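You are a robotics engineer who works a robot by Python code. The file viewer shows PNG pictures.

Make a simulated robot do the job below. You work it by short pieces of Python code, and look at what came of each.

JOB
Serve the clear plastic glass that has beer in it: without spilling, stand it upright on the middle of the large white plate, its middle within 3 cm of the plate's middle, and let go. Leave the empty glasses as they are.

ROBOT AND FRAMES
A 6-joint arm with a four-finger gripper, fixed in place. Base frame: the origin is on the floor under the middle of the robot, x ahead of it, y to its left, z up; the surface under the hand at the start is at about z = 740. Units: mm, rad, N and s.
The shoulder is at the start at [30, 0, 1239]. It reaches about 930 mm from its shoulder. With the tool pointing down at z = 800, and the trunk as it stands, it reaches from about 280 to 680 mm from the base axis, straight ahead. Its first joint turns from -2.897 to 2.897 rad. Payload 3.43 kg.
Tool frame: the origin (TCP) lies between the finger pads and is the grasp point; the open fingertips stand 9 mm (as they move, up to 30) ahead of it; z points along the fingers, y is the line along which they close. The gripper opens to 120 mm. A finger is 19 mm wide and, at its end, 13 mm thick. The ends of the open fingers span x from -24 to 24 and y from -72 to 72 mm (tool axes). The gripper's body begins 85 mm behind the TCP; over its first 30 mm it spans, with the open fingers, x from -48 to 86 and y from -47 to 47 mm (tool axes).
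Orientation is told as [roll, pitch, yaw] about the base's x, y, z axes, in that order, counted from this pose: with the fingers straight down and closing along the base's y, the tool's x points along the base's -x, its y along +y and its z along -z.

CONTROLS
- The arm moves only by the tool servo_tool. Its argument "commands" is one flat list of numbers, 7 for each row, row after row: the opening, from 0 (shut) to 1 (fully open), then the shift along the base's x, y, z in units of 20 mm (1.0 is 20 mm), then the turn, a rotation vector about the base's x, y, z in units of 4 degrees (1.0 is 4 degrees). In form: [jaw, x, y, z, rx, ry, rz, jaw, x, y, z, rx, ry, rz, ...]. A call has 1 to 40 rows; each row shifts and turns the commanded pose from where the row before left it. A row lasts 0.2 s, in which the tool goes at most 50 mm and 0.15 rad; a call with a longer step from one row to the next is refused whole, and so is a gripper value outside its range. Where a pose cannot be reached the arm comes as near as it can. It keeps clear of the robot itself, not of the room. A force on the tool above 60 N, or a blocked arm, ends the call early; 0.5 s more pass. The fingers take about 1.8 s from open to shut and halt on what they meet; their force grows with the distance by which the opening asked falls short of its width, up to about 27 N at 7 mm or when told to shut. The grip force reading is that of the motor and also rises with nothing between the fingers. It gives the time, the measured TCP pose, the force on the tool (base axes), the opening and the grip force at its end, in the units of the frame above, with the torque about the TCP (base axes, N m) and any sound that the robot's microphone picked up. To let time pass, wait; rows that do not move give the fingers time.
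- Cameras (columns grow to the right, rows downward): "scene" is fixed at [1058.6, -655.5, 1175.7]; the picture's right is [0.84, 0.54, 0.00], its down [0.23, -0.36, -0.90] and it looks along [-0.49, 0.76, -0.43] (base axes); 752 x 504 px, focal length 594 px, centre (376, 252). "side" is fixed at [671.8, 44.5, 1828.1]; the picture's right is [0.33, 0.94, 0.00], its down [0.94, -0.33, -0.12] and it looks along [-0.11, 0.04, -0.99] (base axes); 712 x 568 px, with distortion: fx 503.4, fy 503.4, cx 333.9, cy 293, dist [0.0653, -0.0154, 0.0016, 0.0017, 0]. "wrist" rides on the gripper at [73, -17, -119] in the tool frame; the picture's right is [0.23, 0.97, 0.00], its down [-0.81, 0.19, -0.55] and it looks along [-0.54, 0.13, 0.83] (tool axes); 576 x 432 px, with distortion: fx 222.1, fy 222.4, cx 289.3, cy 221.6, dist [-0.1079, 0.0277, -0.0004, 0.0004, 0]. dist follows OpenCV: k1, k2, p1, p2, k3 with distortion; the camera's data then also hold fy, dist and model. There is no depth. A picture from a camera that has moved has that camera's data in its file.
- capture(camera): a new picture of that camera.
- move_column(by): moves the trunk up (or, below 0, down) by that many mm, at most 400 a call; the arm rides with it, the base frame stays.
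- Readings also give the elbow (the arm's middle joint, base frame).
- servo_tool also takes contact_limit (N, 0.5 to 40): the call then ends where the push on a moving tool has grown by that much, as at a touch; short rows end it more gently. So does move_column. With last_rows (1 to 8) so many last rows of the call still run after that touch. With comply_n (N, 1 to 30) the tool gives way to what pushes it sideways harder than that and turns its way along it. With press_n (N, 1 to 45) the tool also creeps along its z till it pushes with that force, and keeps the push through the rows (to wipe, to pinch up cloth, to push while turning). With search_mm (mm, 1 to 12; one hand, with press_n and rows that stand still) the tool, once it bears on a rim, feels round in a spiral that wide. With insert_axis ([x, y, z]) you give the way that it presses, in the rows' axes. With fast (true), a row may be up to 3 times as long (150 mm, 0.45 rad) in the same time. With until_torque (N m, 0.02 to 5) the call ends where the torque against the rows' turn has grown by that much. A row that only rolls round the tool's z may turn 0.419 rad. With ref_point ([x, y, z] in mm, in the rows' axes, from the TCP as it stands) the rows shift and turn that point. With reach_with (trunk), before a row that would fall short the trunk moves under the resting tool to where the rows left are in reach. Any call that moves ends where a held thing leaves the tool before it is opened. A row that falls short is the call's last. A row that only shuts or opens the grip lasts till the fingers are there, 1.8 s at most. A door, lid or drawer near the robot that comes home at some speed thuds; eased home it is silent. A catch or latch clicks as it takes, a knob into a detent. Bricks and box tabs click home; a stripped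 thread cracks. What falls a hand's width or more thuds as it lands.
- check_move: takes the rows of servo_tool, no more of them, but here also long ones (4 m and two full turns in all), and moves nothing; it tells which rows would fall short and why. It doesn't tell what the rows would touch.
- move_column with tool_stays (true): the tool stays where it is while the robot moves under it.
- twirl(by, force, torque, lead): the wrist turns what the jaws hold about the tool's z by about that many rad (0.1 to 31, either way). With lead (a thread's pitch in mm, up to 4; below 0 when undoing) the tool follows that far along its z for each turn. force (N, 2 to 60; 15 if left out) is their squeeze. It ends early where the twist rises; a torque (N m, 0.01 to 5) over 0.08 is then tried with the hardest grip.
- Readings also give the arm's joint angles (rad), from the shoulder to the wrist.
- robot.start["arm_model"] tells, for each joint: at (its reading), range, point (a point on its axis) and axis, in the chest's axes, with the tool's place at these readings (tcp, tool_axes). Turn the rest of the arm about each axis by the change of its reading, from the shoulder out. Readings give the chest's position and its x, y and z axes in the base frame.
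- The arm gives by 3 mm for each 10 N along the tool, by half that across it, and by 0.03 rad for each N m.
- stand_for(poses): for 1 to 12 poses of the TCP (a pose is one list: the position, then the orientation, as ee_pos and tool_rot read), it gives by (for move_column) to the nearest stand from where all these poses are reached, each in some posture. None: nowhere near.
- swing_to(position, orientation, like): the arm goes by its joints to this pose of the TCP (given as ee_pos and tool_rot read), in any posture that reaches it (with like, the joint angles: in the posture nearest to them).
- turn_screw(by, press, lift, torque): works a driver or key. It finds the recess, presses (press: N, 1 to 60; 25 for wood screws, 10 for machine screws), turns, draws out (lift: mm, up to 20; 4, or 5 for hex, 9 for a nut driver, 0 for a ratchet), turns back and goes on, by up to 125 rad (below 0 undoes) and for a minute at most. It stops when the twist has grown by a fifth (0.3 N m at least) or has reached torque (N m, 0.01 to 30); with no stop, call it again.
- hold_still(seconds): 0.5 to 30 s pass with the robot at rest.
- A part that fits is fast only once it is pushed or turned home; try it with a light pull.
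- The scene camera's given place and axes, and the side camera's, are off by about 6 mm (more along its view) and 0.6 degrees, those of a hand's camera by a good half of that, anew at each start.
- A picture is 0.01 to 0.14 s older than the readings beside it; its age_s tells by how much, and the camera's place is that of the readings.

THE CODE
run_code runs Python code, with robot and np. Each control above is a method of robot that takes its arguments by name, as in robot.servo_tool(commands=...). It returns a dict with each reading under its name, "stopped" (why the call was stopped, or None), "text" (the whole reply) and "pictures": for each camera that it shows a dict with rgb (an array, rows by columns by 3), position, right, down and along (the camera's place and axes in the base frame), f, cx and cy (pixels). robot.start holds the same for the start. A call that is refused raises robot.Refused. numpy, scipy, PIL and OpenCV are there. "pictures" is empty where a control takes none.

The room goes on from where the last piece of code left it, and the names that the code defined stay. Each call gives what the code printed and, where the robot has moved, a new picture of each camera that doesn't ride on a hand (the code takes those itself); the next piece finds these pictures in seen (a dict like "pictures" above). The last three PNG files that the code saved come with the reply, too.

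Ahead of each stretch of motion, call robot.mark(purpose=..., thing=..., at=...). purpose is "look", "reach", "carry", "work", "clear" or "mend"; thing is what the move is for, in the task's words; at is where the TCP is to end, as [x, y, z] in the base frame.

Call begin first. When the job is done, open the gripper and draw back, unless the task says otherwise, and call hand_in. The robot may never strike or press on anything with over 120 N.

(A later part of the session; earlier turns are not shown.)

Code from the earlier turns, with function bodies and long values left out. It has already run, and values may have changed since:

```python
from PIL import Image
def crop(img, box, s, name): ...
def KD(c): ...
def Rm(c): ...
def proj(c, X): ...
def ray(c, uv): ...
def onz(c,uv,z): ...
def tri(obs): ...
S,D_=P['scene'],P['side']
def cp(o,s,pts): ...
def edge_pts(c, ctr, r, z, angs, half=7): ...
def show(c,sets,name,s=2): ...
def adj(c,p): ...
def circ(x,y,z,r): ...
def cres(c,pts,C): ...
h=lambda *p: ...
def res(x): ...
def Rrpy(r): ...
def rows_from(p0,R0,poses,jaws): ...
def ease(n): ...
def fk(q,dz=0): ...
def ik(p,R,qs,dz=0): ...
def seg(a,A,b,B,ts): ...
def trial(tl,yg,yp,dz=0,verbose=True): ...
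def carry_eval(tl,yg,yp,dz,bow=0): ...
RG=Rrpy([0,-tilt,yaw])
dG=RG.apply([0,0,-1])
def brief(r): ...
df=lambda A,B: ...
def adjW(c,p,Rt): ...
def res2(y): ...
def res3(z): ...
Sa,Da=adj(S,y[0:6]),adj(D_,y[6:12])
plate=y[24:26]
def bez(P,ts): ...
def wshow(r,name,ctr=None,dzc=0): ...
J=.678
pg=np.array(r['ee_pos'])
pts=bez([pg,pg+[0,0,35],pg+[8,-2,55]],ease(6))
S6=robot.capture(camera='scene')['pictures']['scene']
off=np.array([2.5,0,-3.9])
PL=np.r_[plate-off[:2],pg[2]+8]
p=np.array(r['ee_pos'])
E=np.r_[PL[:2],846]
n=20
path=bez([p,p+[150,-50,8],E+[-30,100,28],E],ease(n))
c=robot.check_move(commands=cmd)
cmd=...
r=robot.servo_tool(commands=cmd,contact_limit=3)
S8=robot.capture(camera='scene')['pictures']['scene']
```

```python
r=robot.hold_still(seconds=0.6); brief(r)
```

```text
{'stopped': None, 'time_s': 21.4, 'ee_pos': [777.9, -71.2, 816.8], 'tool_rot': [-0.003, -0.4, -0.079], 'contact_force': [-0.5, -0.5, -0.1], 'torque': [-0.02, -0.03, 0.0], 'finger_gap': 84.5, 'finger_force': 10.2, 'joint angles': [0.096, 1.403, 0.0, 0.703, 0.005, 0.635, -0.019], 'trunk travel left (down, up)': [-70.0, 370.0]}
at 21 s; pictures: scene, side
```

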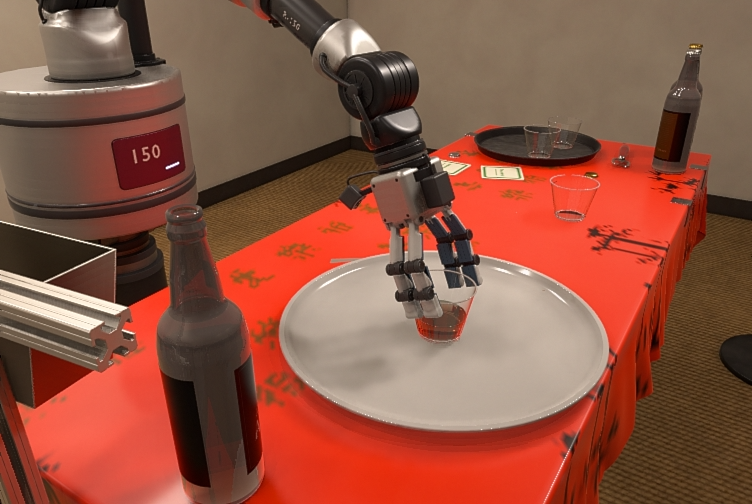

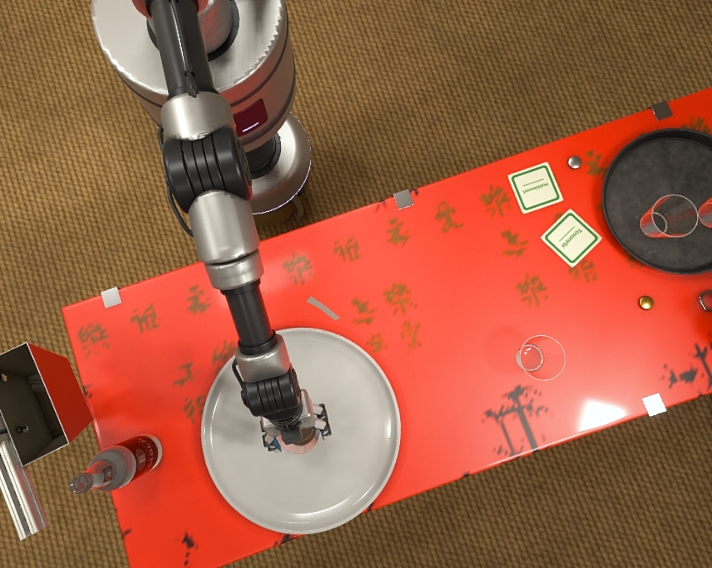

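```python
p=np.array(r['ee_pos']); B=p-140*dG+[-25,0,0]
robot.mark(purpose='clear',thing='the clear plastic glass with beer',at=[float(v) for v in B])
path=bez([p,p-80*dG,B],ease(8))
cmd=[.78,0,0,0,0,0,0,.88,0,0,0,0,0,0]+rows_from(p,RG,[(a,RG) for a in path],1)
c=robot.check_move(commands=cmd); print(c['text'])
if 'every row' in c['text']:
    r=robot.servo_tool(commands=cmd); brief(r)
    W9=wshow(r,'a.png',p+off)
    S9=robot.capture(camera='scene')['pictures']['scene']; D9=robot.capture(camera='side')['pictures']['side']
    a=Image.fromarray(S9['rgb']).crop((395,255,495,355)).resize((800,800),Image.BICUBIC)
    b=Image.fromarray(D9['rgb']).crop((250,380,350,480)).resize((800,800),Image.BICUBIC)
    im=Image.new('RGB',(1600,800)); im.paste(a,(0,0)); im.paste(b,(800,0)); im.save('b.png')
    im=Image.new('RGB',(712+752,568)); im.paste(Image.fromarray(df(D9,D_)),(0,0)); im.paste(Image.fromarray(df(S9,S)),(712,0)); im.save('c.png')
```

```text
every row is in reach
{'stopped': None, 'time_s': 24.4, 'ee_pos': [699.0, -67.5, 946.7], 'tool_rot': [-0.003, -0.402, -0.079], 'contact_force': [0.3, 0.3, 0.5], 'torque': [0.02, 0.02, -0.01], 'finger_gap': 119.9, 'finger_force': 0.1, 'joint angles': [0.101, 0.894, 0.0, 1.358, 0.012, 0.49, -0.031], 'trunk travel left (down, up)': [-70.0, 370.0]}
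at 24 s; pictures: scene, side, a.png, b.png, c.png
```

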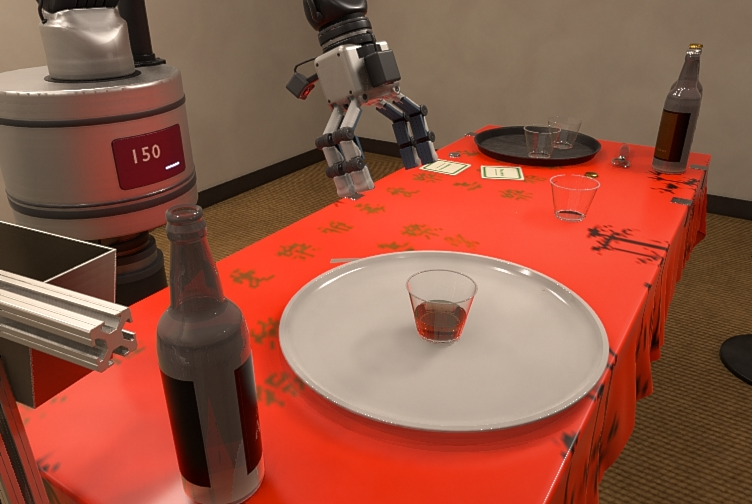

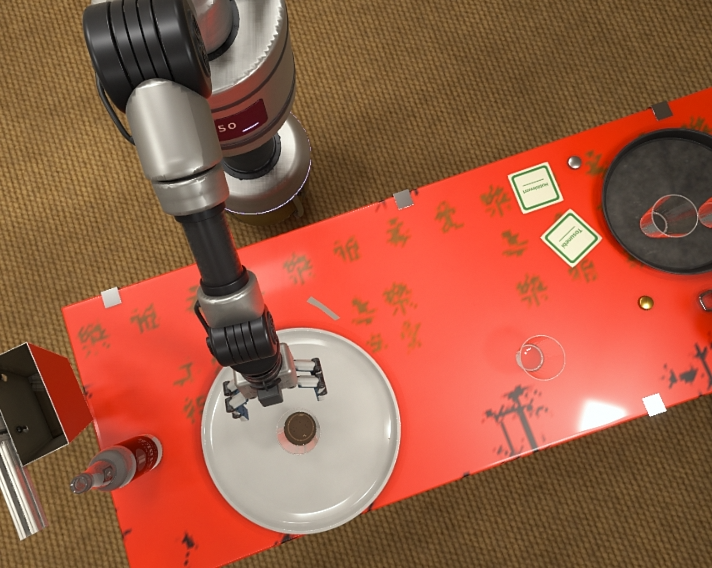

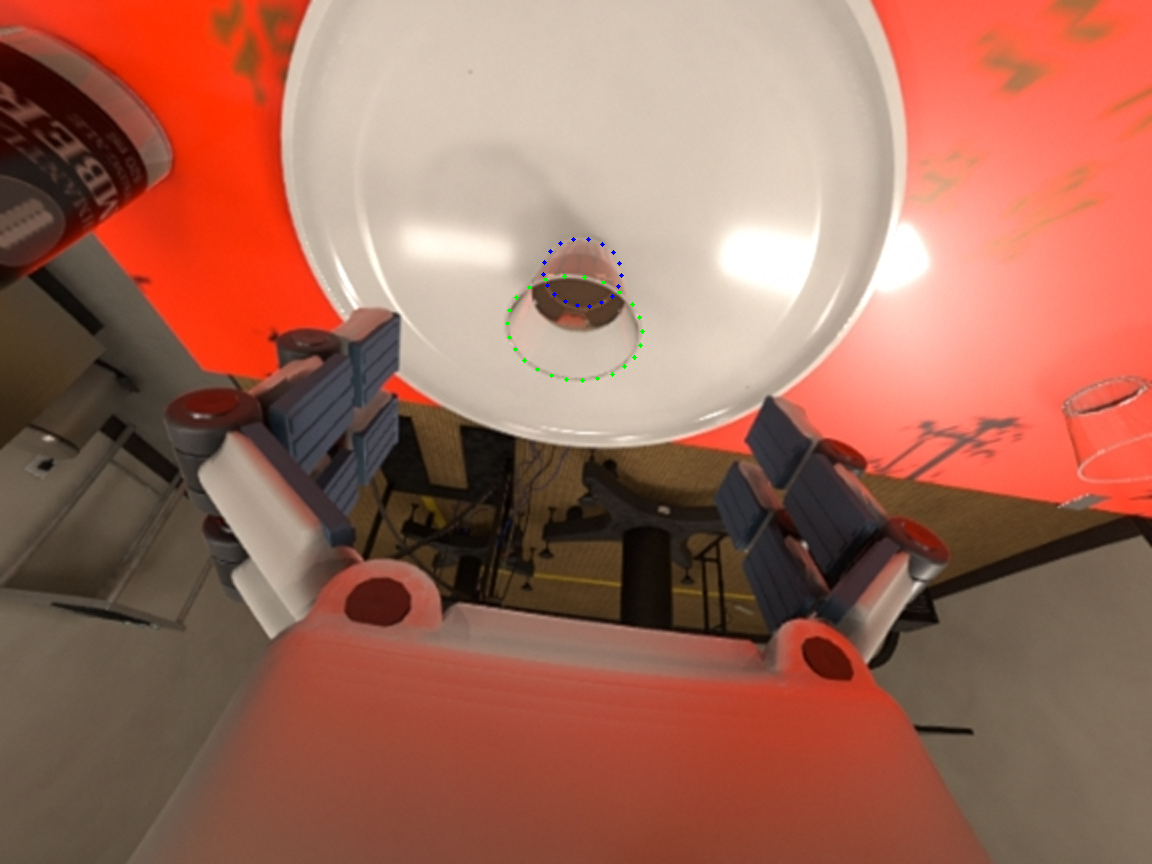

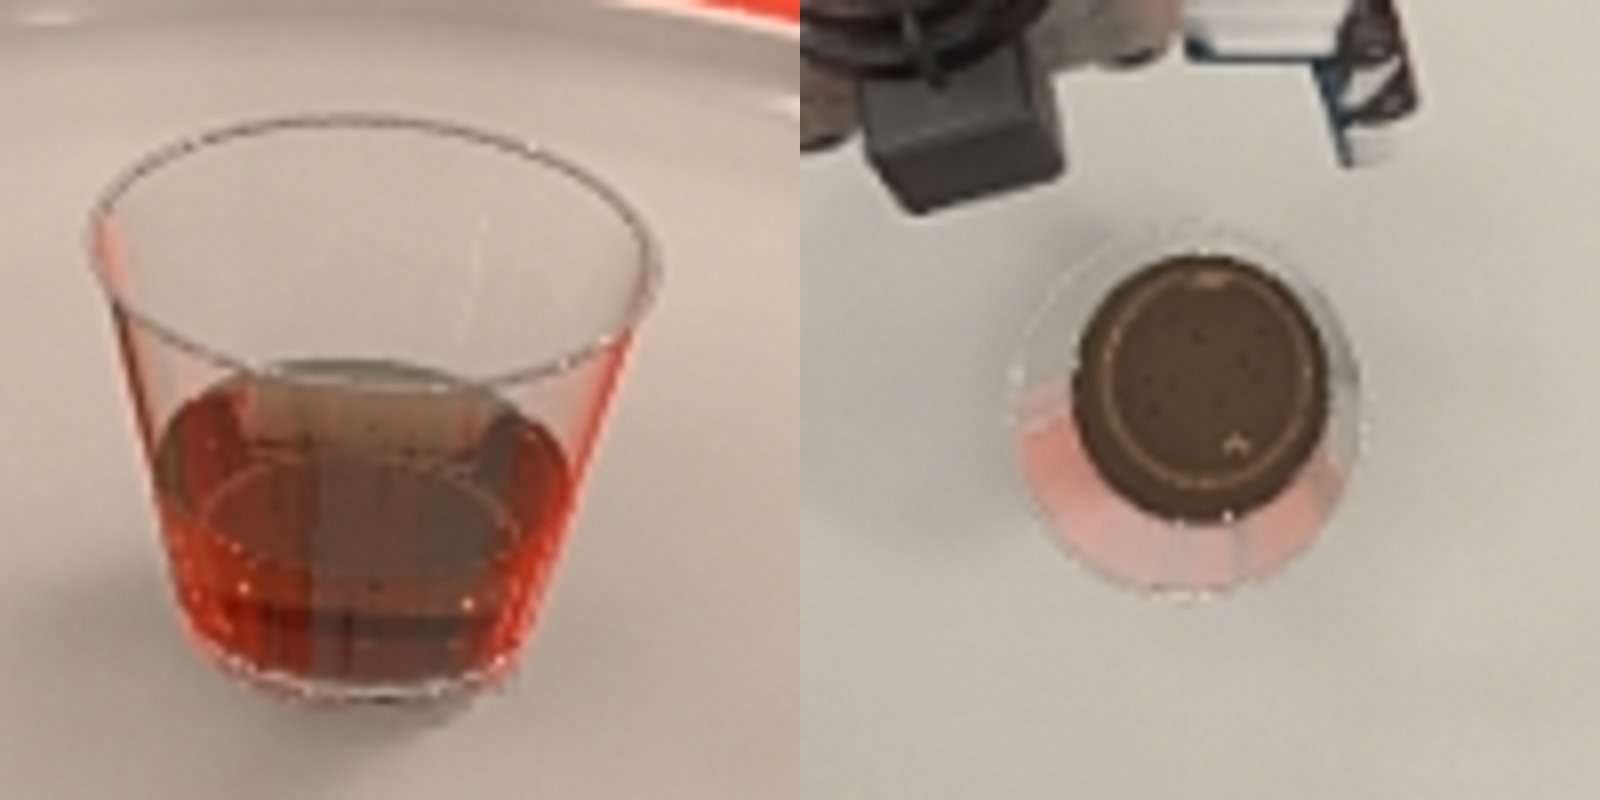

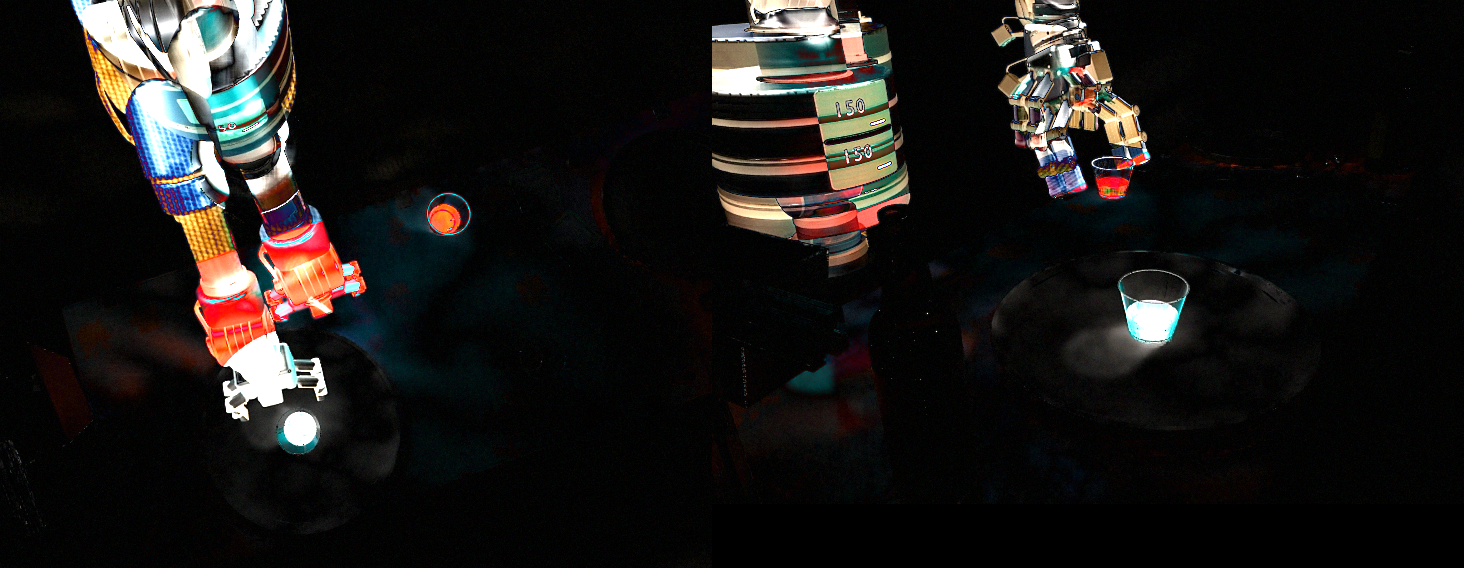

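```python
b=onz(Da,cp((250,380),8,[(408,377)]),748)[0]
print('base middle',b,'plate',plate,'off',np.linalg.norm(b[:2]-plate))
X,e=tri([(Sa,cp((395,255),8,[(375,252)])[0]),(Da,cp((250,380),8,[(388,413)])[0])]); print('rim middle',X,np.linalg.norm(X[:2]-plate))
```

```text
base middle [779.88 -72.92 748.  ] plate [778.44 -71.13] off 2.2929338796851293
rim middle [779.78 -73.14 813.6 ] 2.415164055783633
at 24 s; pictures: none, as the robot has not moved
```

Request:
hand_in()

```text
Handed in.
```

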